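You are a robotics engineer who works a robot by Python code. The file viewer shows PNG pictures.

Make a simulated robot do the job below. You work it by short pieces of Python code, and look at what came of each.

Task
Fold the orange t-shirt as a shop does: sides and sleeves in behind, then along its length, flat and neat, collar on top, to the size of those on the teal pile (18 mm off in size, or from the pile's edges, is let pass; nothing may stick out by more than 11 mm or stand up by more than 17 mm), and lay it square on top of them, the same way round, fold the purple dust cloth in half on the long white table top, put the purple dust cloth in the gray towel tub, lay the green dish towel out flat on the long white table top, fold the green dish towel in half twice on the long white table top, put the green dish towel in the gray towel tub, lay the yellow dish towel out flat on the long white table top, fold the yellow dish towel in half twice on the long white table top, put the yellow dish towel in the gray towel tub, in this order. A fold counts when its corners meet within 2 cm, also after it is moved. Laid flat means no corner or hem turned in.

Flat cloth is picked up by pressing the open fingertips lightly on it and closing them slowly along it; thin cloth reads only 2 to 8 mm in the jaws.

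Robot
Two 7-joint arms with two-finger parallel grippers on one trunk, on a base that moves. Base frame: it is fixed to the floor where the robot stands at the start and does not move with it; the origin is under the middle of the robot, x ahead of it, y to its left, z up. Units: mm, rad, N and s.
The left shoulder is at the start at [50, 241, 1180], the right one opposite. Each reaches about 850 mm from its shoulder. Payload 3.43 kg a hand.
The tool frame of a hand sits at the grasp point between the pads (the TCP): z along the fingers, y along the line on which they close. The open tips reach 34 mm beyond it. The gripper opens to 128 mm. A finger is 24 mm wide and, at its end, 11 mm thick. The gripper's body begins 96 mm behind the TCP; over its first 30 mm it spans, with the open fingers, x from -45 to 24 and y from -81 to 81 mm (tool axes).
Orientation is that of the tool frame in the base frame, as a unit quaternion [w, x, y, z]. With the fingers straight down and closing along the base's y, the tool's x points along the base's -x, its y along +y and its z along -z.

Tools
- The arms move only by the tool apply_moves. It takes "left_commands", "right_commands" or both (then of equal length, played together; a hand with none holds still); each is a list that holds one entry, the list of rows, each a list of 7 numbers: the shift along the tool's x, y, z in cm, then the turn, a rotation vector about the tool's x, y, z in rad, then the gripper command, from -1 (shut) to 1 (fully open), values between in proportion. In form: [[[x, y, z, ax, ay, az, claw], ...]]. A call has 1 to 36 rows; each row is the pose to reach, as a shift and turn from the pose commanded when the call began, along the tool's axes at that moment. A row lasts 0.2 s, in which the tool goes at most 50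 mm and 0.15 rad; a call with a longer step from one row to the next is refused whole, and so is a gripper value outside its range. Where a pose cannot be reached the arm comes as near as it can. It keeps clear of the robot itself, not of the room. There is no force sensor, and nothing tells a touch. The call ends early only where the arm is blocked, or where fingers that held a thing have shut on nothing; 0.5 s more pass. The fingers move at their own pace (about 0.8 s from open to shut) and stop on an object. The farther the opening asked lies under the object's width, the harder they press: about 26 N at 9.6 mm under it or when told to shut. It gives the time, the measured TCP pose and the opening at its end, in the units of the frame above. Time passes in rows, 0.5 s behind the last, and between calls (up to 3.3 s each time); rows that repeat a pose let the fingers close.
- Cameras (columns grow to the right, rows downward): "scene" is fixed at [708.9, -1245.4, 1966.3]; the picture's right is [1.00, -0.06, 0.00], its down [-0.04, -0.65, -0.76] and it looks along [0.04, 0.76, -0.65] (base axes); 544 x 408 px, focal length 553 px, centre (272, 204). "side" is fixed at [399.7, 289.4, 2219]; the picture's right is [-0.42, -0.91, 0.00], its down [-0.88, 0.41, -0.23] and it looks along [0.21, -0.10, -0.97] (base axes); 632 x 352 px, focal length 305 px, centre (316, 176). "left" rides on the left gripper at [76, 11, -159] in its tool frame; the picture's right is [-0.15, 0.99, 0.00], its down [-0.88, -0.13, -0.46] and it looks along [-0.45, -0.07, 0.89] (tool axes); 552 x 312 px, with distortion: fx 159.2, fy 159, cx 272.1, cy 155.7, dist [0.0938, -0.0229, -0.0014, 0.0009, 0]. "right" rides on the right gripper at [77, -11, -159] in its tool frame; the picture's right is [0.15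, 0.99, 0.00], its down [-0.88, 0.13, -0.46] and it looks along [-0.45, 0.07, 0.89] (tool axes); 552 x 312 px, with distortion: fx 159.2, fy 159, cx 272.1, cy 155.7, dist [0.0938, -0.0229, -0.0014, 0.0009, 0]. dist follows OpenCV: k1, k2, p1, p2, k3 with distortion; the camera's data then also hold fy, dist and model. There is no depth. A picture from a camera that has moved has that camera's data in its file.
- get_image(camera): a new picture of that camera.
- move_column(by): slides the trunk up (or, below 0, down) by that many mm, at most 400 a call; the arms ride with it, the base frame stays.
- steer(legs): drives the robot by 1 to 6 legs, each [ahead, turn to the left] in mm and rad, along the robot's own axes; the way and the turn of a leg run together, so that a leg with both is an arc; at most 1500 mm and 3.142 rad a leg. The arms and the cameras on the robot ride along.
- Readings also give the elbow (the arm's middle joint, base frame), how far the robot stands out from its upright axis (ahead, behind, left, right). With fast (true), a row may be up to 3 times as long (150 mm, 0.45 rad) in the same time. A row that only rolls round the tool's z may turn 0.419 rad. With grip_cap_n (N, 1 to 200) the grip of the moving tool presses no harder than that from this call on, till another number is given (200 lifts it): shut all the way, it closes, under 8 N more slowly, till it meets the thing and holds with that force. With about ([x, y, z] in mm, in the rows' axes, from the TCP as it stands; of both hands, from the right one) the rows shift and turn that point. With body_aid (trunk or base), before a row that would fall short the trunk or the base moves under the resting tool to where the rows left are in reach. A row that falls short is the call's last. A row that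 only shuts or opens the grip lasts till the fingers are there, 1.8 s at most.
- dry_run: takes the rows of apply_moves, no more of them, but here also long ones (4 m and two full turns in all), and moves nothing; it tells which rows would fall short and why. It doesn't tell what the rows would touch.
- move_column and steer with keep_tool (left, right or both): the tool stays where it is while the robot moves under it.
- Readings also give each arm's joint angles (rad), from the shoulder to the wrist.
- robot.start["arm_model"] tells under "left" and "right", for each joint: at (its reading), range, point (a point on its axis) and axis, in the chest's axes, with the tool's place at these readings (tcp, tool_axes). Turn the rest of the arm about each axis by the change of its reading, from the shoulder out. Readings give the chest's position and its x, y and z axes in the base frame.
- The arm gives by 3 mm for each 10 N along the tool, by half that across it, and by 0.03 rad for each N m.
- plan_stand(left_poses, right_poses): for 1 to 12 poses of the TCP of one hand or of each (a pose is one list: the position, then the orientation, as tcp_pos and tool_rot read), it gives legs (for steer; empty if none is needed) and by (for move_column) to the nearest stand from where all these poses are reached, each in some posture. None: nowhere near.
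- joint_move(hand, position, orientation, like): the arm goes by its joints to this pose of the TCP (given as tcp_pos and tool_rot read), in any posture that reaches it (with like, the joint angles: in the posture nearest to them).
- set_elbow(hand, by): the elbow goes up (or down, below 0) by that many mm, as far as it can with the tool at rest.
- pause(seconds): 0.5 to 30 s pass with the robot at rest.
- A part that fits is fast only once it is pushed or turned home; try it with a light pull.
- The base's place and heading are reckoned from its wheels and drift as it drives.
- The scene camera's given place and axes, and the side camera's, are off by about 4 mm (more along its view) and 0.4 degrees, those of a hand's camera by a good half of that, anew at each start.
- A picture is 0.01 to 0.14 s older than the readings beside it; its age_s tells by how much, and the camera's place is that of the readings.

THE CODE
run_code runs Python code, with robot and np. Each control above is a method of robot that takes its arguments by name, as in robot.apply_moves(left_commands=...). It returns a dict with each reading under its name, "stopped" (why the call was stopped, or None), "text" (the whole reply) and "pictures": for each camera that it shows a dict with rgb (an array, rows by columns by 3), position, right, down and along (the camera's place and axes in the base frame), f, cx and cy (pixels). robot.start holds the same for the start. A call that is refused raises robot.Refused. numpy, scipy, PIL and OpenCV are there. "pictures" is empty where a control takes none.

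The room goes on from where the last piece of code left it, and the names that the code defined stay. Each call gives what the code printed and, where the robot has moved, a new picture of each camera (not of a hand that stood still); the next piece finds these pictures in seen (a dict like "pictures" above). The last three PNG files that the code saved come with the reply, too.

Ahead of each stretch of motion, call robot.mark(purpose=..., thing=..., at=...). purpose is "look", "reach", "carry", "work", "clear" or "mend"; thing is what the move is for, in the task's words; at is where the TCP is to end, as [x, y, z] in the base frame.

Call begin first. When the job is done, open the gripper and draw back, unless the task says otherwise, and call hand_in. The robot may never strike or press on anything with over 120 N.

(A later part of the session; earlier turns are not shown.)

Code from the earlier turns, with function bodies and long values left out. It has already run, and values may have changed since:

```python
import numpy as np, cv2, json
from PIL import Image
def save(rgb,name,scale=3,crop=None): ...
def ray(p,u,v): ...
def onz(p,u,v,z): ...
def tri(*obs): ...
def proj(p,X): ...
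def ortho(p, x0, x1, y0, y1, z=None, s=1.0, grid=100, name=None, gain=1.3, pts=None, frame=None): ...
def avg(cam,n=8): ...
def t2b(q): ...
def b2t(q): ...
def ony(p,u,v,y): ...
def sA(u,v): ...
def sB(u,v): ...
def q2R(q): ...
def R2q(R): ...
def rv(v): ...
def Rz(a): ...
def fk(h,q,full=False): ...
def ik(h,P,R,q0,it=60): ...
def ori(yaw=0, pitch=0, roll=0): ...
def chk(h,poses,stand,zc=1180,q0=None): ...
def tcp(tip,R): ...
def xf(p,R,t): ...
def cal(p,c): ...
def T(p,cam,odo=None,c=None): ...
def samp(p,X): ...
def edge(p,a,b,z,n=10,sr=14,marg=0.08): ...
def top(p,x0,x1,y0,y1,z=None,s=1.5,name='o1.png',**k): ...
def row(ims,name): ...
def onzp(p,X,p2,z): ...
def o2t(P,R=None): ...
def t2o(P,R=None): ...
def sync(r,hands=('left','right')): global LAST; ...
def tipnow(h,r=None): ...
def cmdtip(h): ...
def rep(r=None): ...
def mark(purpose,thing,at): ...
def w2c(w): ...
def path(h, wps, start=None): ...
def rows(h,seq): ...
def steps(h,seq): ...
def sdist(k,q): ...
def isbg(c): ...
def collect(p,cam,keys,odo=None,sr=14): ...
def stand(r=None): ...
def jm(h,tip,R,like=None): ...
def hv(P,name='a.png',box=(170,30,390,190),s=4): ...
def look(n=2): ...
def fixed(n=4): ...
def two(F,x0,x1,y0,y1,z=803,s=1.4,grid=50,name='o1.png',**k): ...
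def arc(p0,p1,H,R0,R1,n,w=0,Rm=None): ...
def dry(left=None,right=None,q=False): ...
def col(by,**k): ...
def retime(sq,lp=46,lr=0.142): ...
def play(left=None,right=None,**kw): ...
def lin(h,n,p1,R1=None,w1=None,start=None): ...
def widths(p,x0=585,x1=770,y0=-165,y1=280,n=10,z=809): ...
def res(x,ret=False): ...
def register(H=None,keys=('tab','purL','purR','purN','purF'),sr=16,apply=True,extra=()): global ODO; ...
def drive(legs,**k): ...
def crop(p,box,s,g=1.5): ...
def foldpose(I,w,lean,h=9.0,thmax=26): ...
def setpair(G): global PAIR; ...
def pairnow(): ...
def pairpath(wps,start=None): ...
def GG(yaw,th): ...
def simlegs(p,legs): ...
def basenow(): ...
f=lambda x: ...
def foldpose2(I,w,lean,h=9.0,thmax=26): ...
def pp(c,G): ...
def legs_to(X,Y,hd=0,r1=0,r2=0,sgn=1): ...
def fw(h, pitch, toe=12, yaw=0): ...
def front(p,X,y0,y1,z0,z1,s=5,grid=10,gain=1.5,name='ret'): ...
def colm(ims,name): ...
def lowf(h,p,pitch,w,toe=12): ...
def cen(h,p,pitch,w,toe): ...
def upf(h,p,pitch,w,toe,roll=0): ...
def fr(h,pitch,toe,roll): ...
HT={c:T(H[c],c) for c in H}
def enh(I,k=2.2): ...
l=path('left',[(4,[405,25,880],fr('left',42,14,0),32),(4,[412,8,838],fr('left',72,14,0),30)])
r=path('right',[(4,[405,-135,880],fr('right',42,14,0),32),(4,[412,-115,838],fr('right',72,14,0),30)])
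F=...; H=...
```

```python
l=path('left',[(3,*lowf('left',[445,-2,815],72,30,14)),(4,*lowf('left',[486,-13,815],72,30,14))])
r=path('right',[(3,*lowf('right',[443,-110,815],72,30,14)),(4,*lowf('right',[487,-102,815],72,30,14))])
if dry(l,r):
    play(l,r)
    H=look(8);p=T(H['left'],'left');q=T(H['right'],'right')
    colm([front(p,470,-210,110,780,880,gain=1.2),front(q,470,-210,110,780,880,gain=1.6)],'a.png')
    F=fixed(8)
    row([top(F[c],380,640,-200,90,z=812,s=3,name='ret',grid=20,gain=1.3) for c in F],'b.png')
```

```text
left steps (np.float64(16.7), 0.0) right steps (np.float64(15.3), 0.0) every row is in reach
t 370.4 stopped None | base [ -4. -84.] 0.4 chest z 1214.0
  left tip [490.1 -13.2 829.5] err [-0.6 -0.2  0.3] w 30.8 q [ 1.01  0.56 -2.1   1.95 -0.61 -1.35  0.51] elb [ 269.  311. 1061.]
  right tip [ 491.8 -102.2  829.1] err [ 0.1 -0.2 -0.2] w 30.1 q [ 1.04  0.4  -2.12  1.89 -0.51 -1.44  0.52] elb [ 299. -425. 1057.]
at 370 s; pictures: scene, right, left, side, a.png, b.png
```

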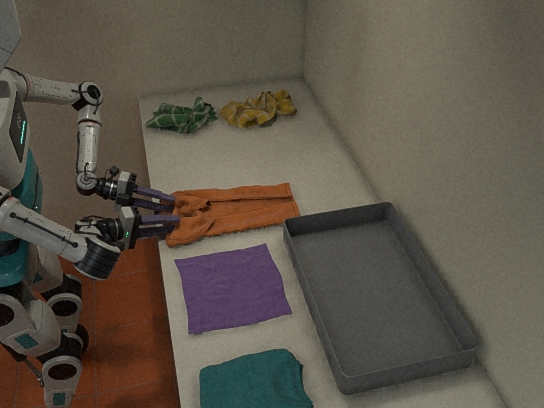

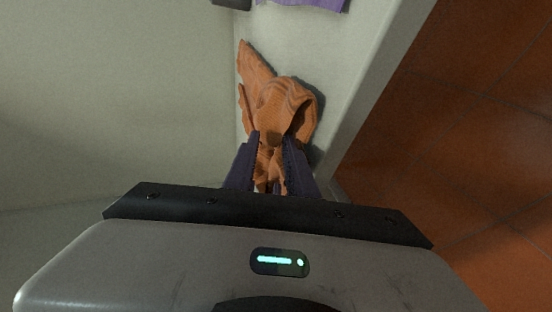

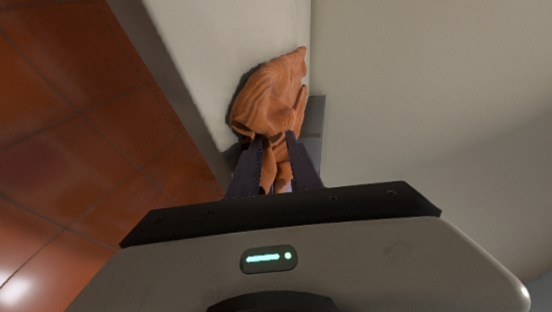

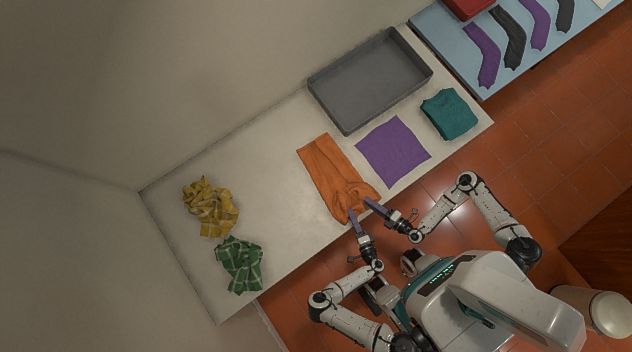

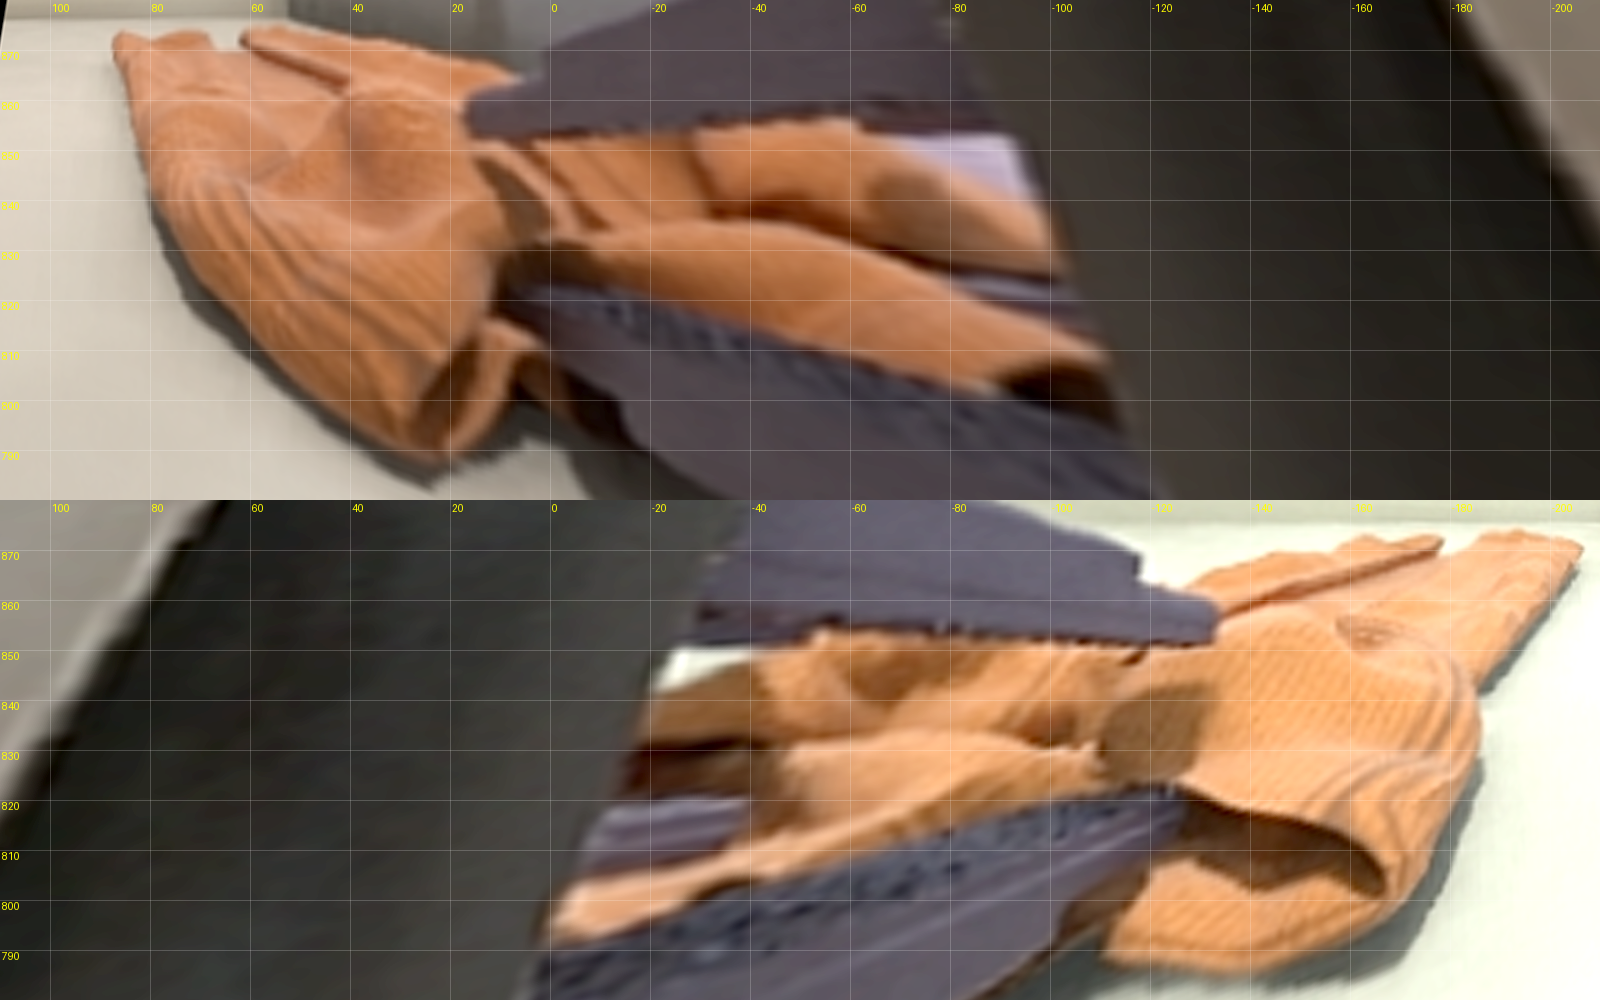

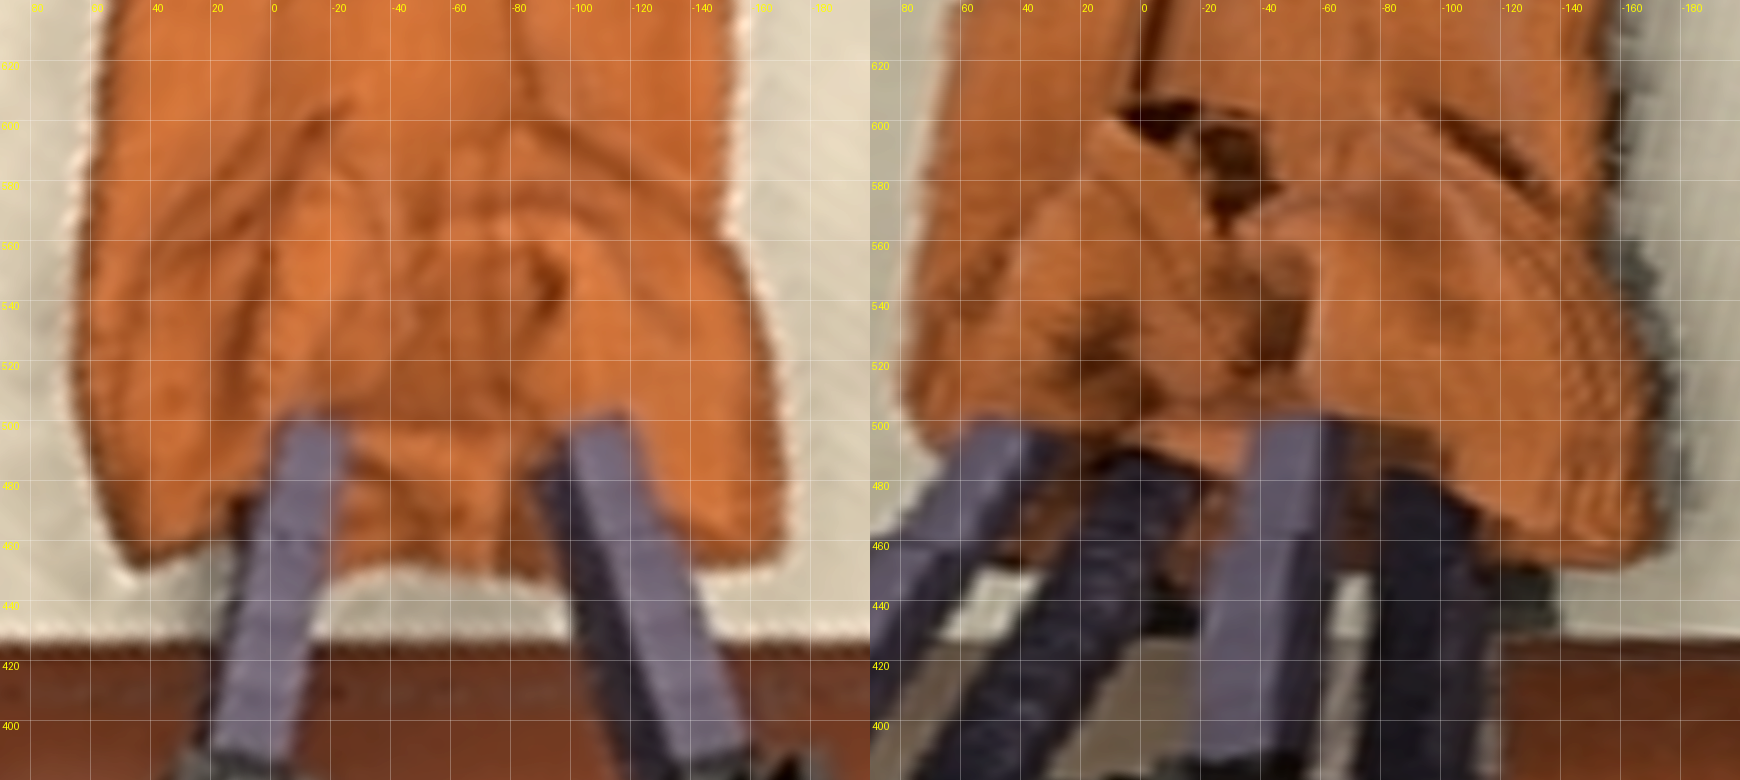

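```python
mark('mend','orange t-shirt',[400,10,838])
l=path('left',[(4,*lowf('left',[443,-1,814.5],72,30,14)),(2,*lowf('left',[430,2,814.5],72,30,14)),(2,*lowf('left',[430,2,822],72,30,14))])
r=path('right',[(4,*lowf('right',[443,-110,814.5],72,30,14)),(2,*lowf('right',[431,-113,814.5],72,30,14)),(2,*lowf('right',[431,-113,822],72,30,14))])
if dry(l,r):
    play(l,r)
    H=look(8);p=T(H['left'],'left');q=T(H['right'],'right')
    colm([front(p,460,-210,110,780,880,gain=1.2),front(q,460,-210,110,780,880,gain=1.6)],'a.png')
    F=fixed(8)
    row([top(F[c],380,640,-200,90,z=812,s=3,name='ret',grid=20,gain=1.3) for c in F],'b.png')
```

```text
left steps (np.float64(14.8), 0.0) right steps (np.float64(14.9), 0.0) every row is in reach
t 372.9 stopped None | base [ -4. -84.] 0.4 chest z 1214.5
  left tip [434.5   2.1 835.9] err [-0.1  0.1 -0.3] w 30.8 q [ 0.95  0.62 -2.16  2.09 -0.71 -1.47  0.48] elb [ 250.  328. 1053.]
  right tip [ 436.1 -113.1  835.9] err [ 0.4 -0.1 -0.4] w 30.1 q [ 0.99  0.42 -2.19  2.03 -0.59 -1.6   0.5 ] elb [ 290. -431. 1046.]
at 373 s; pictures: scene, right, left, side, a.png, b.png
```

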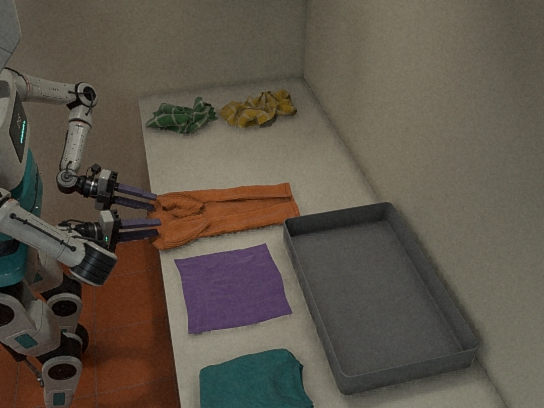

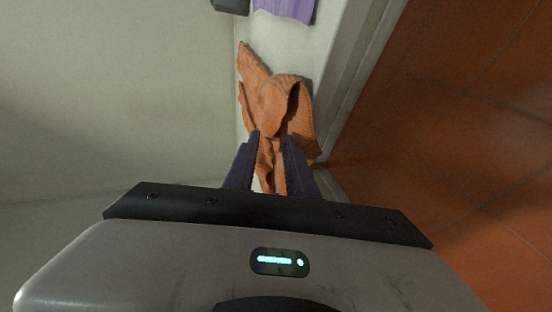

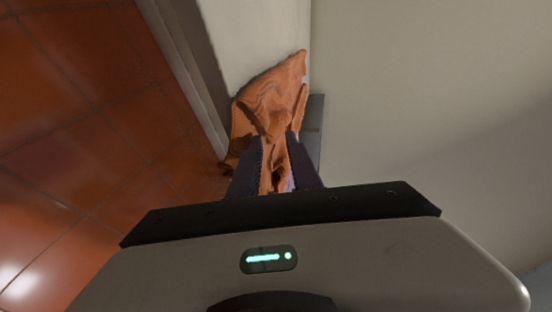

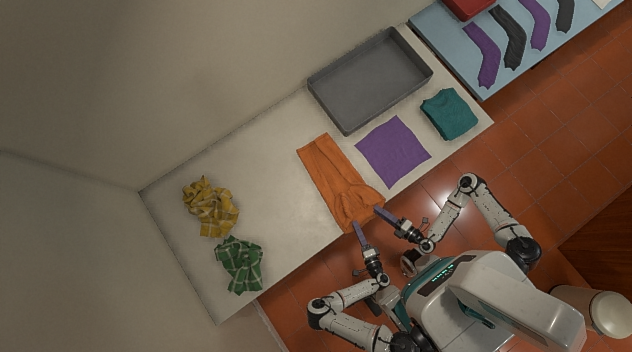

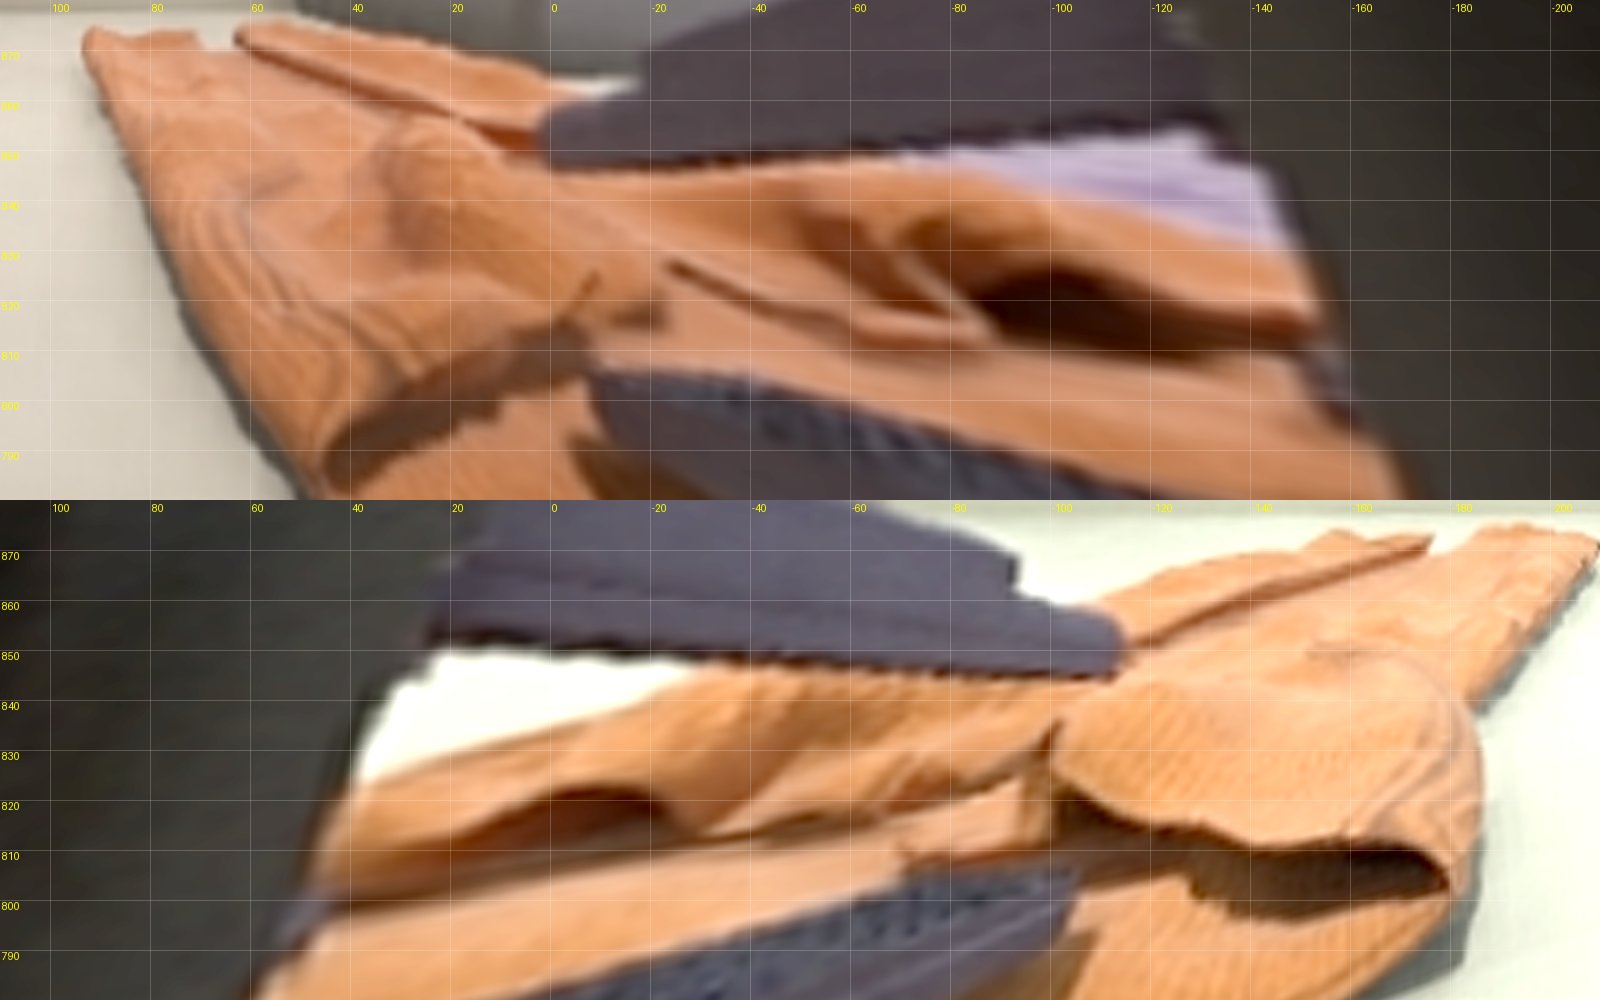

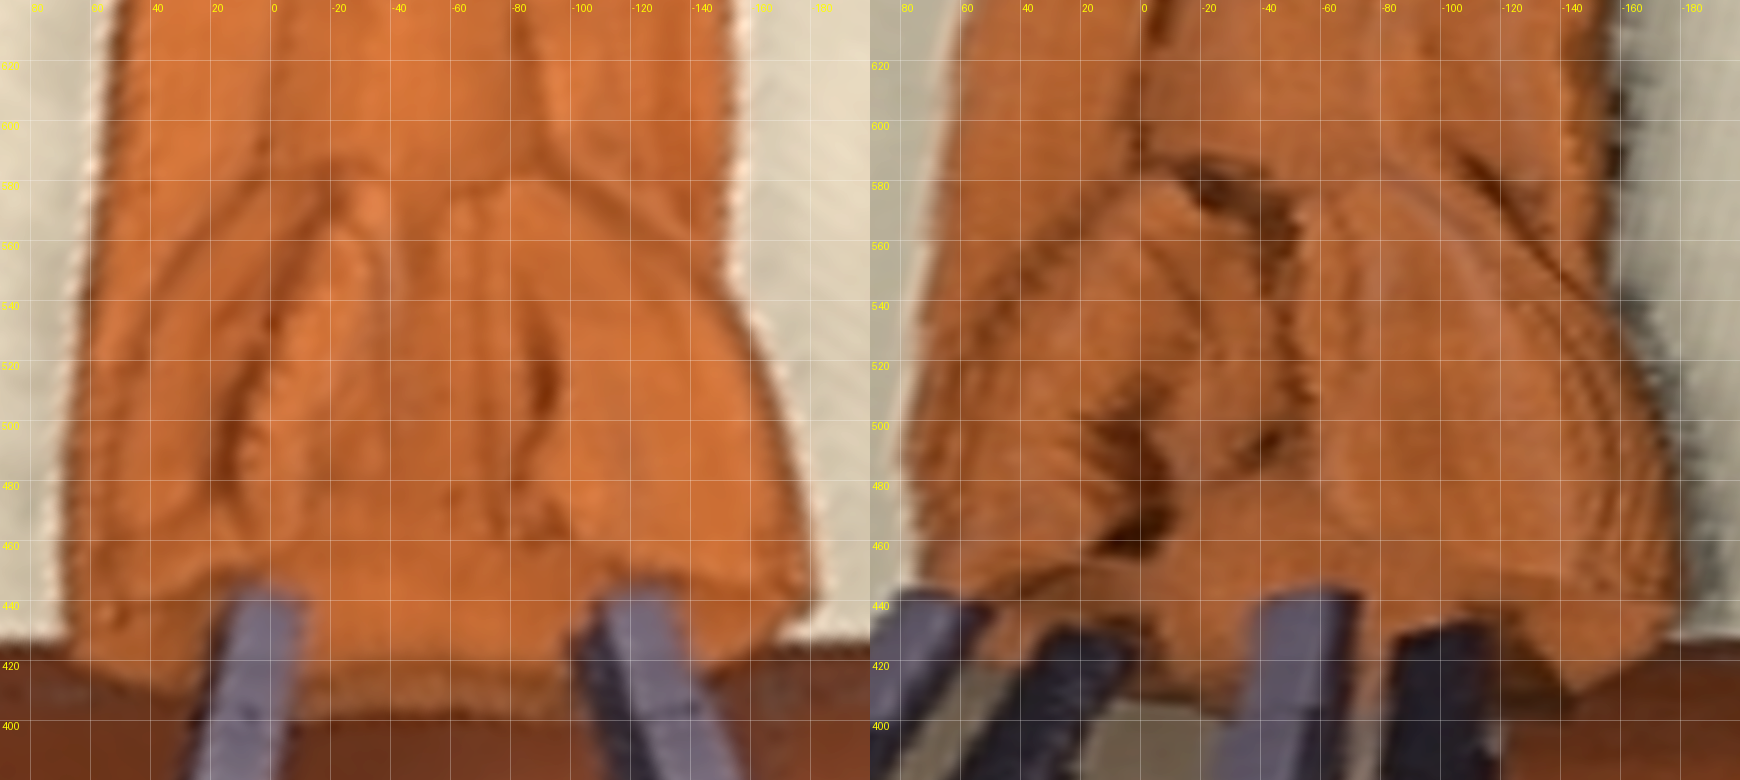

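```python
mark('reach','orange t-shirt sleeves',[455,-55,845])
l=path('left',[(3,*lowf('left',[452,-5,818],62,28,14)),(2,*lowf('left',[472,-10,818],62,28,14)),(2,*lowf('left',[480,-12,826],68,24,14))])
r=path('right',[(3,*lowf('right',[450,-106,818],62,28,14)),(2,*lowf('right',[472,-103,818],62,28,14)),(2,*lowf('right',[481,-101,826],68,24,14))])
if dry(l,r):
    play(l,r)
    H=look(8);p=T(H['left'],'left');q=T(H['right'],'right')
    colm([front(p,465,-210,110,780,880,gain=1.2),front(q,465,-210,110,780,880,gain=1.6)],'a.png')
    F=fixed(8)
    row([top(F[c],380,640,-200,90,z=818,s=3,name='ret',grid=20,gain=1.3) for c in F],'b.png')
```

```text
left steps (np.float64(11.4), 0.084) right steps (np.float64(12.0), 0.084) every row is in reach
t 375.0 stopped None | base [ -4. -84.] 0.4 chest z 1213.5
  left tip [484.5 -11.8 837. ] err [-0.   0.2 -0.2] w 24.8 q [ 1.04  0.59 -2.07  2.03 -0.5  -1.33  0.45] elb [ 270.  320. 1071.]
  right tip [ 486.3 -100.6  836.2] err [ 0.8  0.4 -0.9] w 24.1 q [ 1.08  0.42 -2.09  1.96 -0.41 -1.44  0.48] elb [ 303. -430. 1067.]
at 375 s; pictures: scene, right, left, side, a.png, b.png
```

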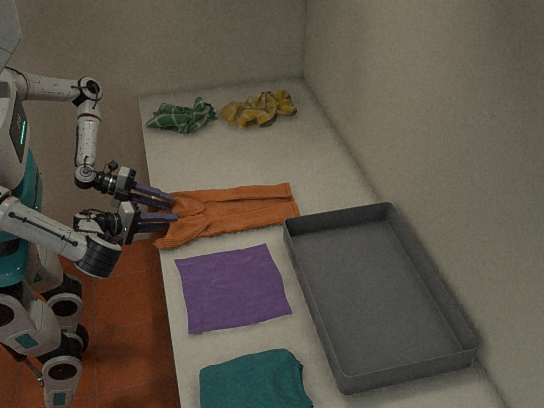

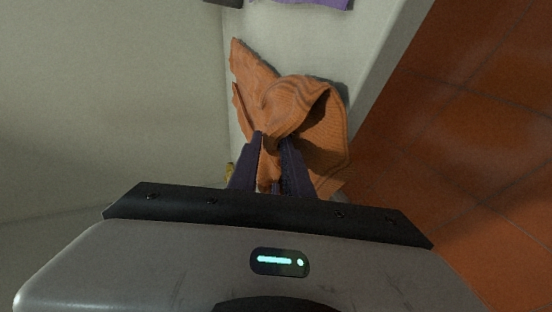

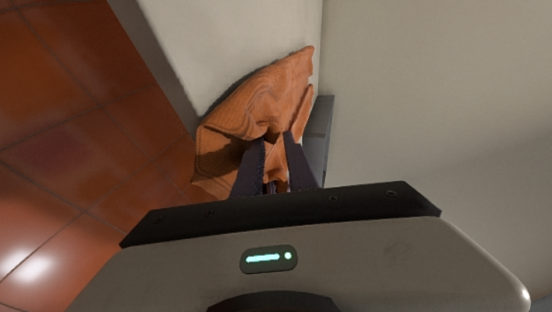

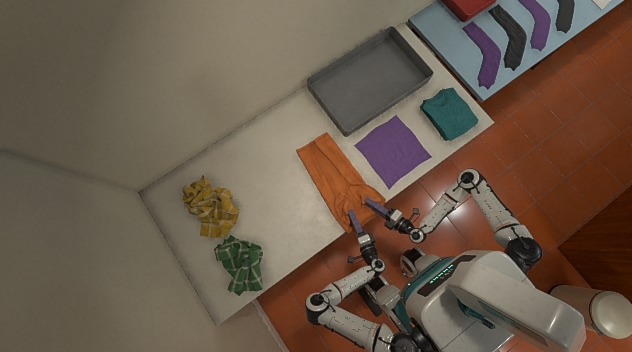

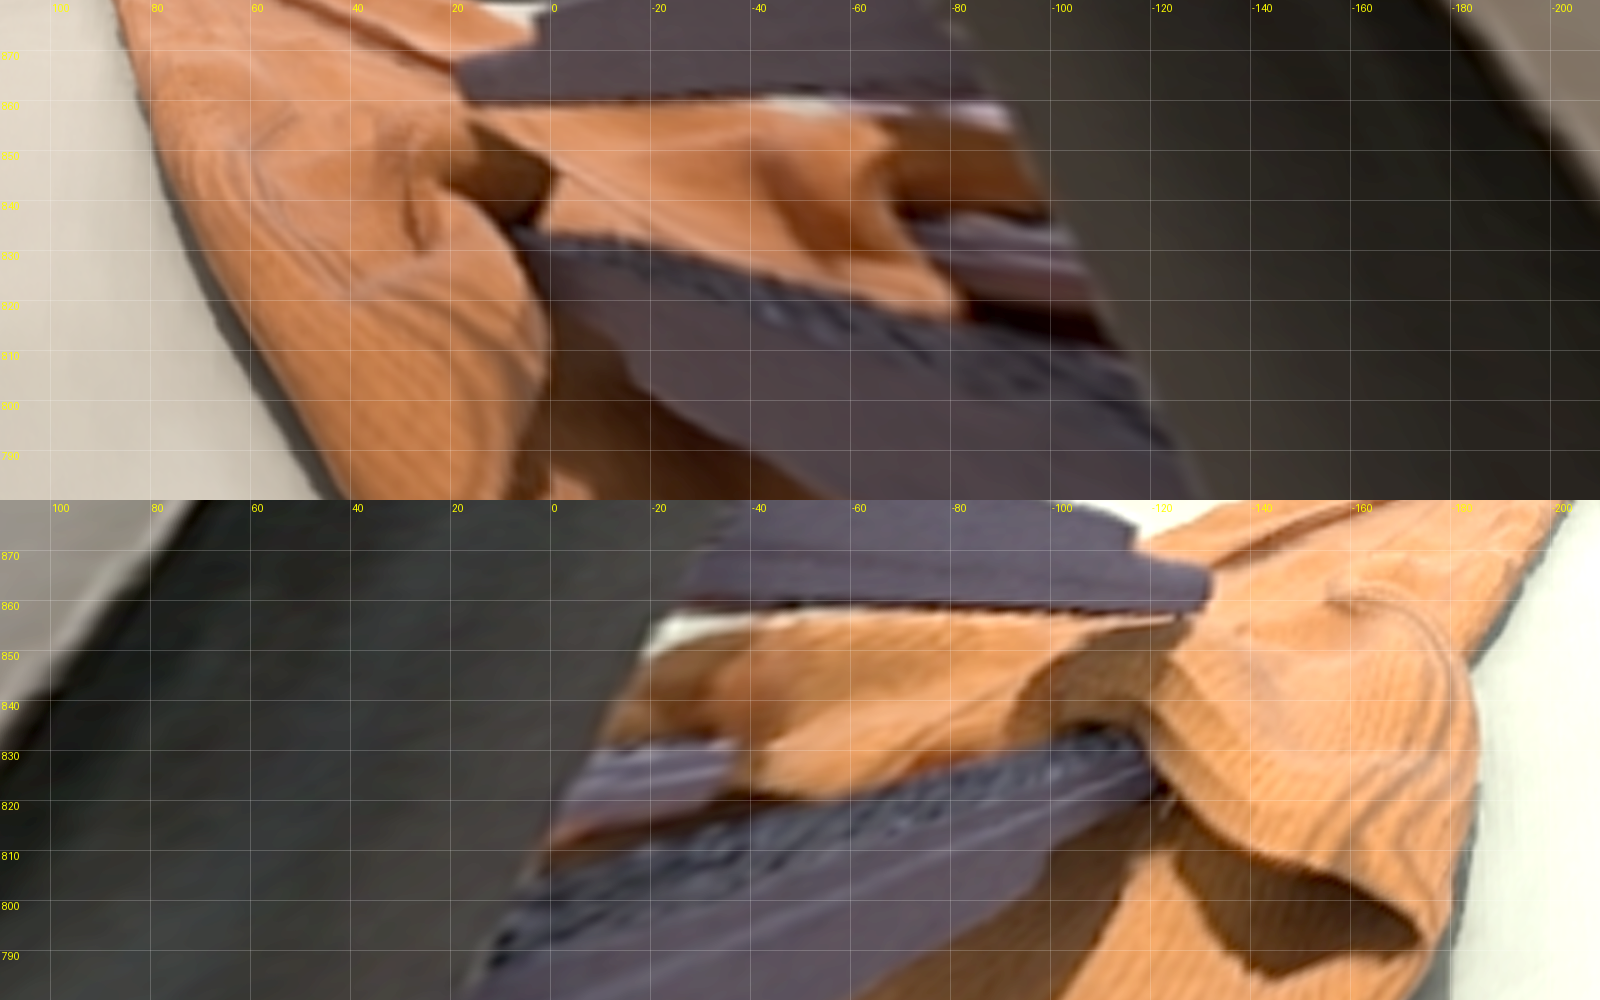

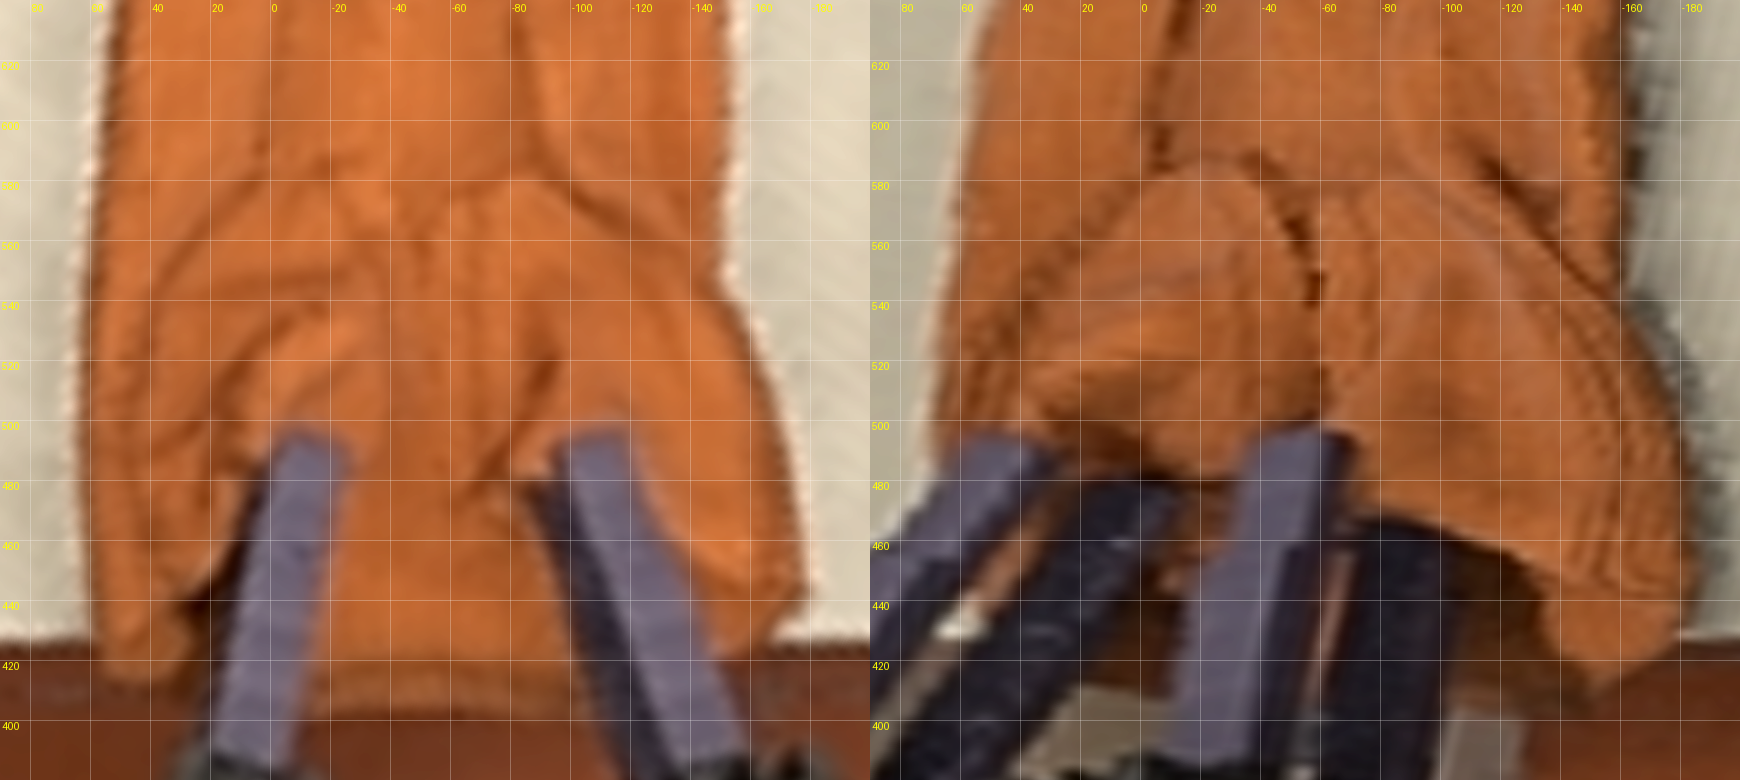

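```python
r=path('right',[(3,*lowf('right',[483,-101,828],70,5,14)),(2,None,None,0)]);r=[(p,R,w if i<2 else 0) for i,(p,R,w) in enumerate(r)]
l=path('left',[(5,*lowf('left',[452,-8,822],62,28,14))])
if dry(l,r):
    try: play(l,r)
    except RuntimeError: pass
    H=look(8);p=T(H['left'],'left');q=T(H['right'],'right')
    colm([front(p,465,-210,110,780,880,gain=1.2),front(q,465,-210,110,780,880,gain=1.6)],'a.png')
    F=fixed(8)
    row([top(F[c],380,640,-200,90,z=818,s=3,name='ret',grid=20,gain=1.3) for c in F],'b.png')
```

```text
left steps (np.float64(7.3), 0.031) right steps (np.float64(3.9), 0.017) every row is in reach
t 376.5 stopped None | base [ -4. -84.] 0.4 chest z 1213.6
  left tip [458.5  -7.7 834.2] err [-0.1  0.3 -0.2] w 27.8 q [ 1.06  0.63 -2.07  2.13 -0.41 -1.34  0.43] elb [ 267.  330. 1078.]
  right tip [ 484.4 -100.6  829.9] err [ 0.5  0.4 -0.5] w 2.7 q [ 1.04  0.4  -2.11  1.92 -0.47 -1.45  0.5 ] elb [ 300. -425. 1058.]
at 377 s; pictures: scene, right, left, side, a.png, b.png
```

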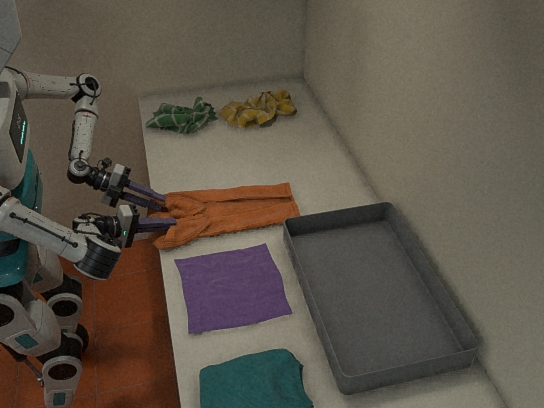

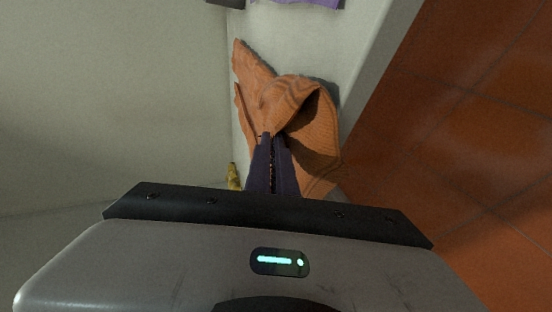

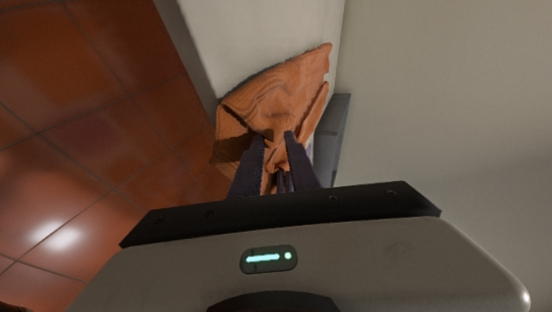

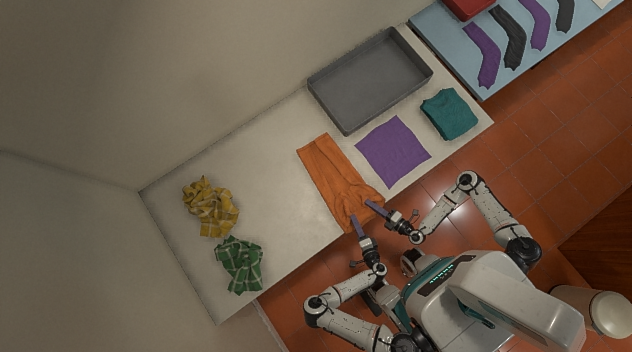

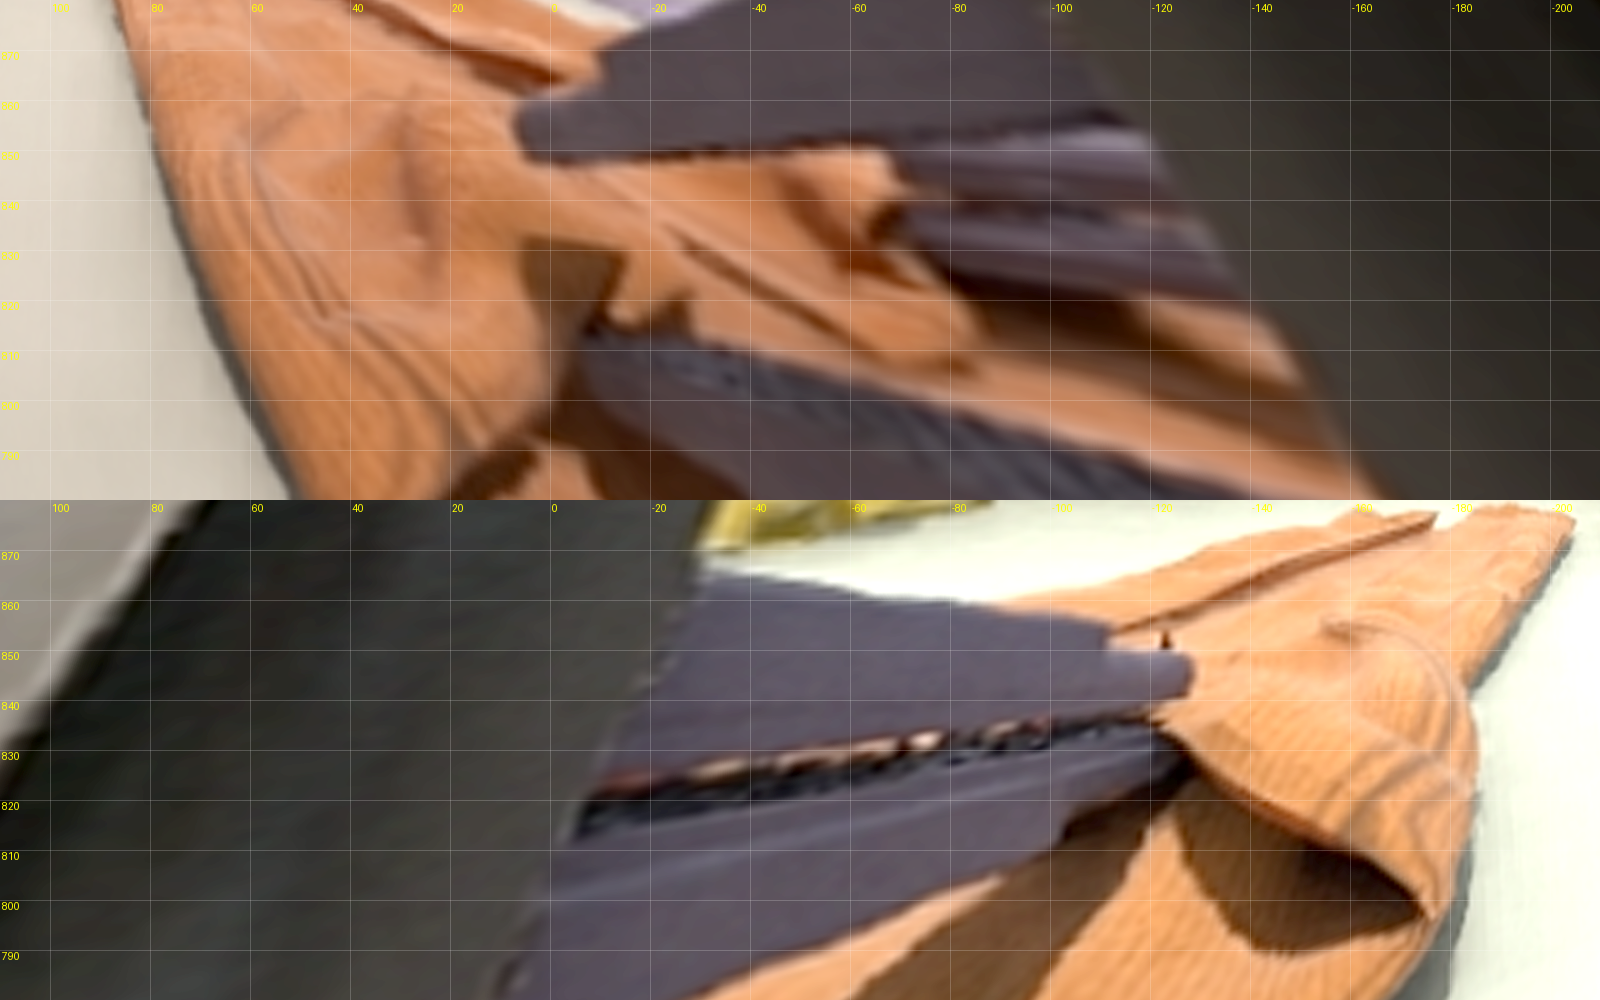

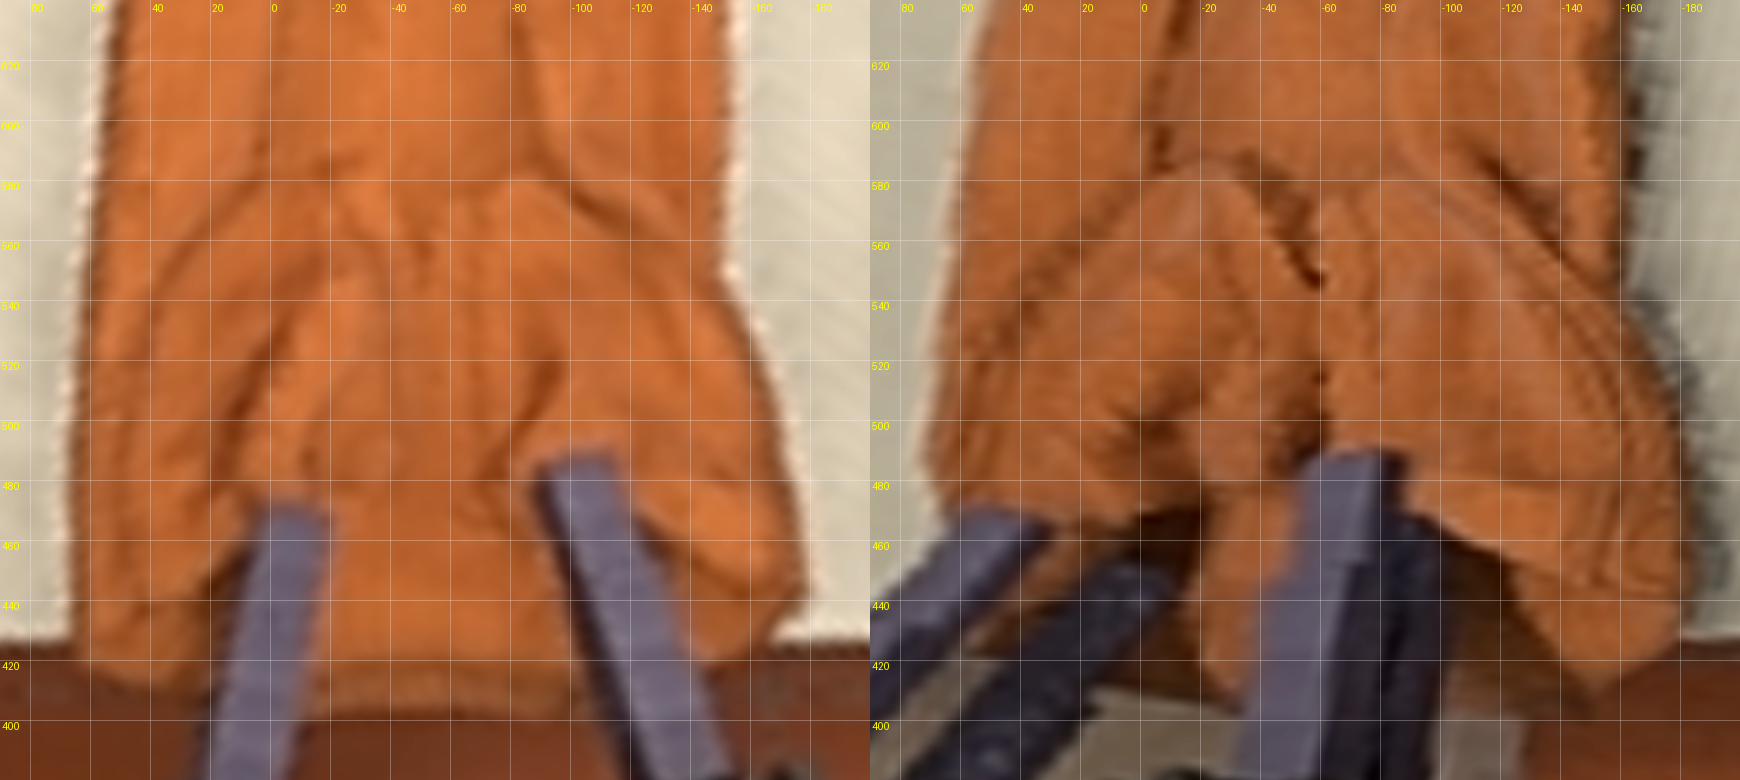

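```python
l=path('left',[(3,*lowf('left',[460,-4,816],46,42,14)),(2,*lowf('left',[472,-6,814.5],46,42,14)),(5,*lowf('left',[477,-7,816],46,6,14)),(2,None,None,0)])
l=[(p,R,w if i<9 else 0) for i,(p,R,w) in enumerate(l)]
if dry(l):
    try: play(l)
    except RuntimeError: pass
    H=look(6)
    row([crop(H['left'],(190,50,350,200),5.4,1.2),crop(H['right'],(200,50,360,200),5.4,1.5)],'a.png')
```

```text
left steps (np.float64(9.5), 0.134) every row is in reach
t 379.0 stopped None | base [ -4. -84.] 0.4 chest z 1214.1
  left tip [478.8  -7.1 817.5] err [-0.3 -0.1 -0.6] w 3.0 q [ 1.22  0.65 -1.98  2.09  0.07 -1.11  0.32] elb [ 282.  335. 1117.]
  right tip [ 484.4 -100.6  830. ] err [ 0.5  0.4 -0.4] w 2.7 q [ 1.04  0.4  -2.11  1.92 -0.47 -1.45  0.5 ] elb [ 300. -425. 1059.]
at 379 s; pictures: scene, left, side, a.png
```

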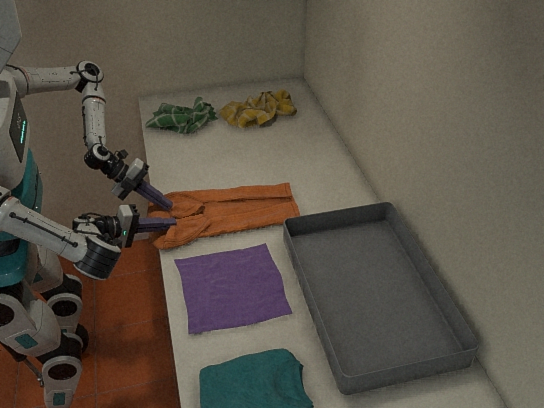

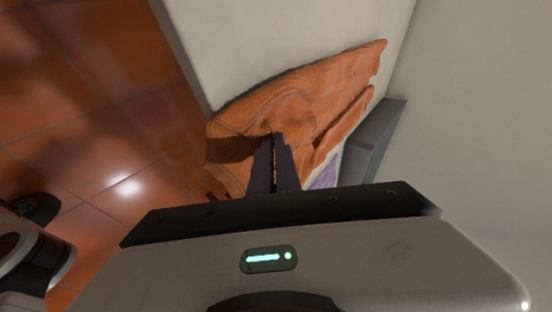

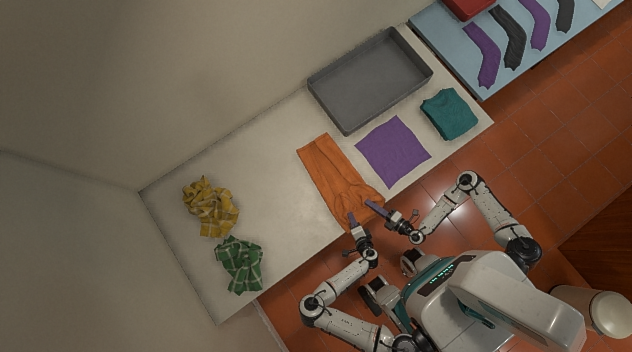

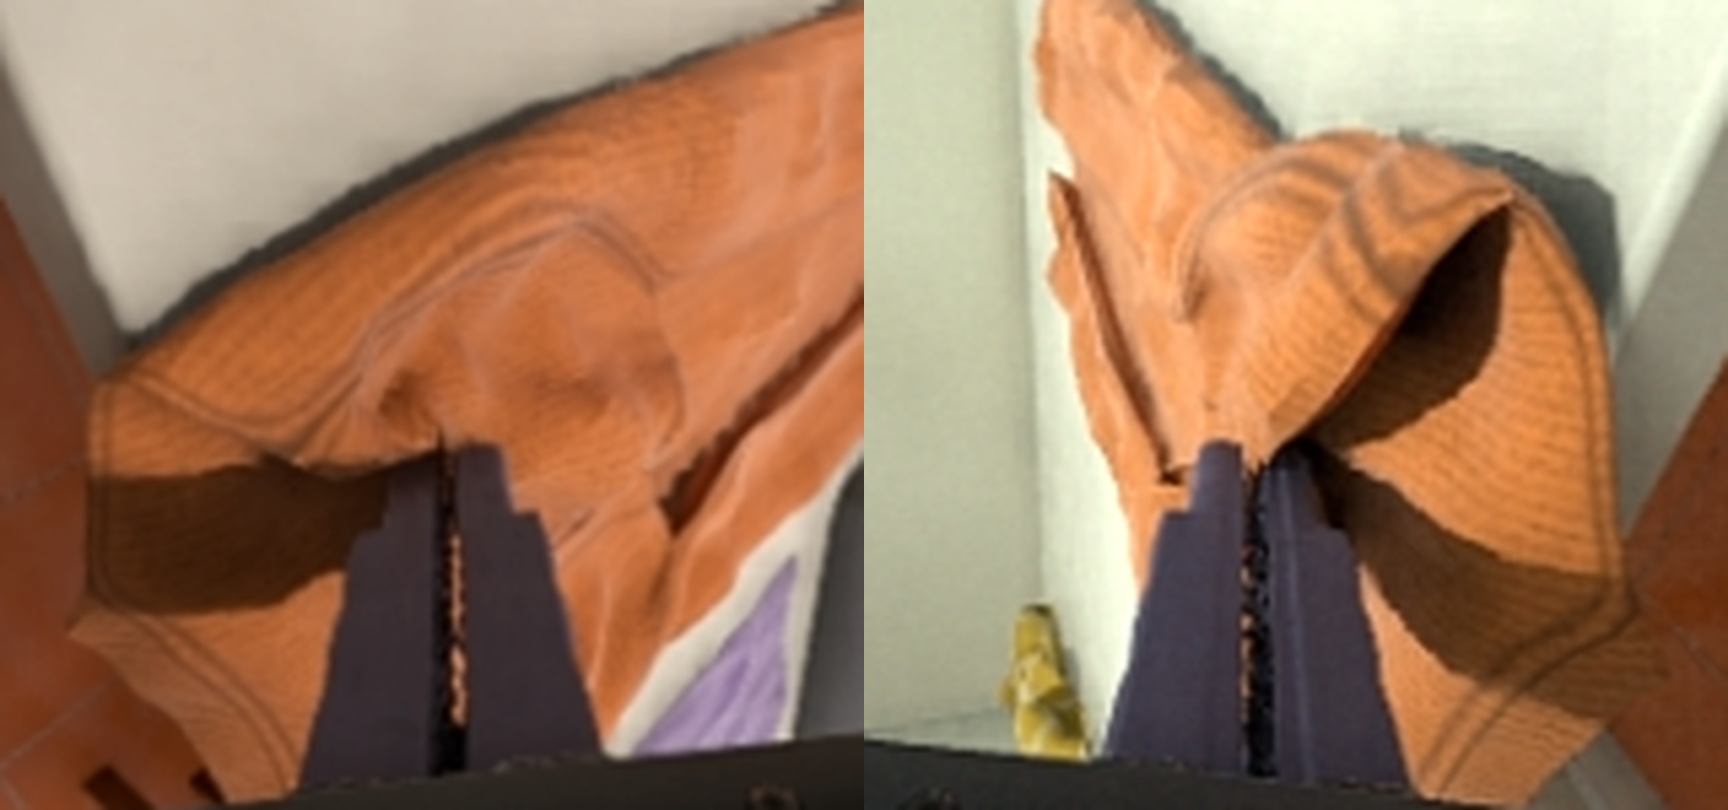

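```python
mark('work','orange t-shirt sleeves',[460,-40,850])
l=path('left',[(3,[477,5,860],fr('left',56,16,-15),0),(3,[475,28,888],fr('left',62,20,-35),0),(3,None,None,0)])
r=path('right',[(3,[484,-99,838],fr('right',72,14,-8),0),(3,[485,-85,850],fr('right',76,11,-16),0),(3,[490,-52,846],fr('right',78,4,-14),0)])
if dry(l,r):
    play(l,r)
    H=look(6);F=fixed(8)
    row([crop(H['left'],(150,50,350,210),4.4,1.2),crop(H['right'],(200,40,400,200),4.4,1.5)],'a.png')
    row([top(F[c],380,640,-200,90,z=815,s=3,name='ret',grid=20,gain=1.3) for c in F],'b.png')
```

```text
left steps (np.float64(16.8), 0.141) right steps (np.float64(16.4), 0.056) every row is in reach
t 381.2 stopped None | base [ -4. -84.] 0.4 chest z 1213.7
  left tip [475.   28.4 887.7] err [ 0.   0.4 -0.3] w 3.0 q [ 1.02  0.94 -1.84  2.27 -0.36 -1.01  0.86] elb [ 209.  402. 1107.]
  right tip [490.5 -51.7 845.1] err [ 0.5  0.3 -0.9] w 2.7 q [ 0.87  0.14 -1.96  1.68 -0.53 -1.67  0.61] elb [ 284. -346. 1008.]
at 381 s; pictures: scene, right, left, side, a.png, b.png
```

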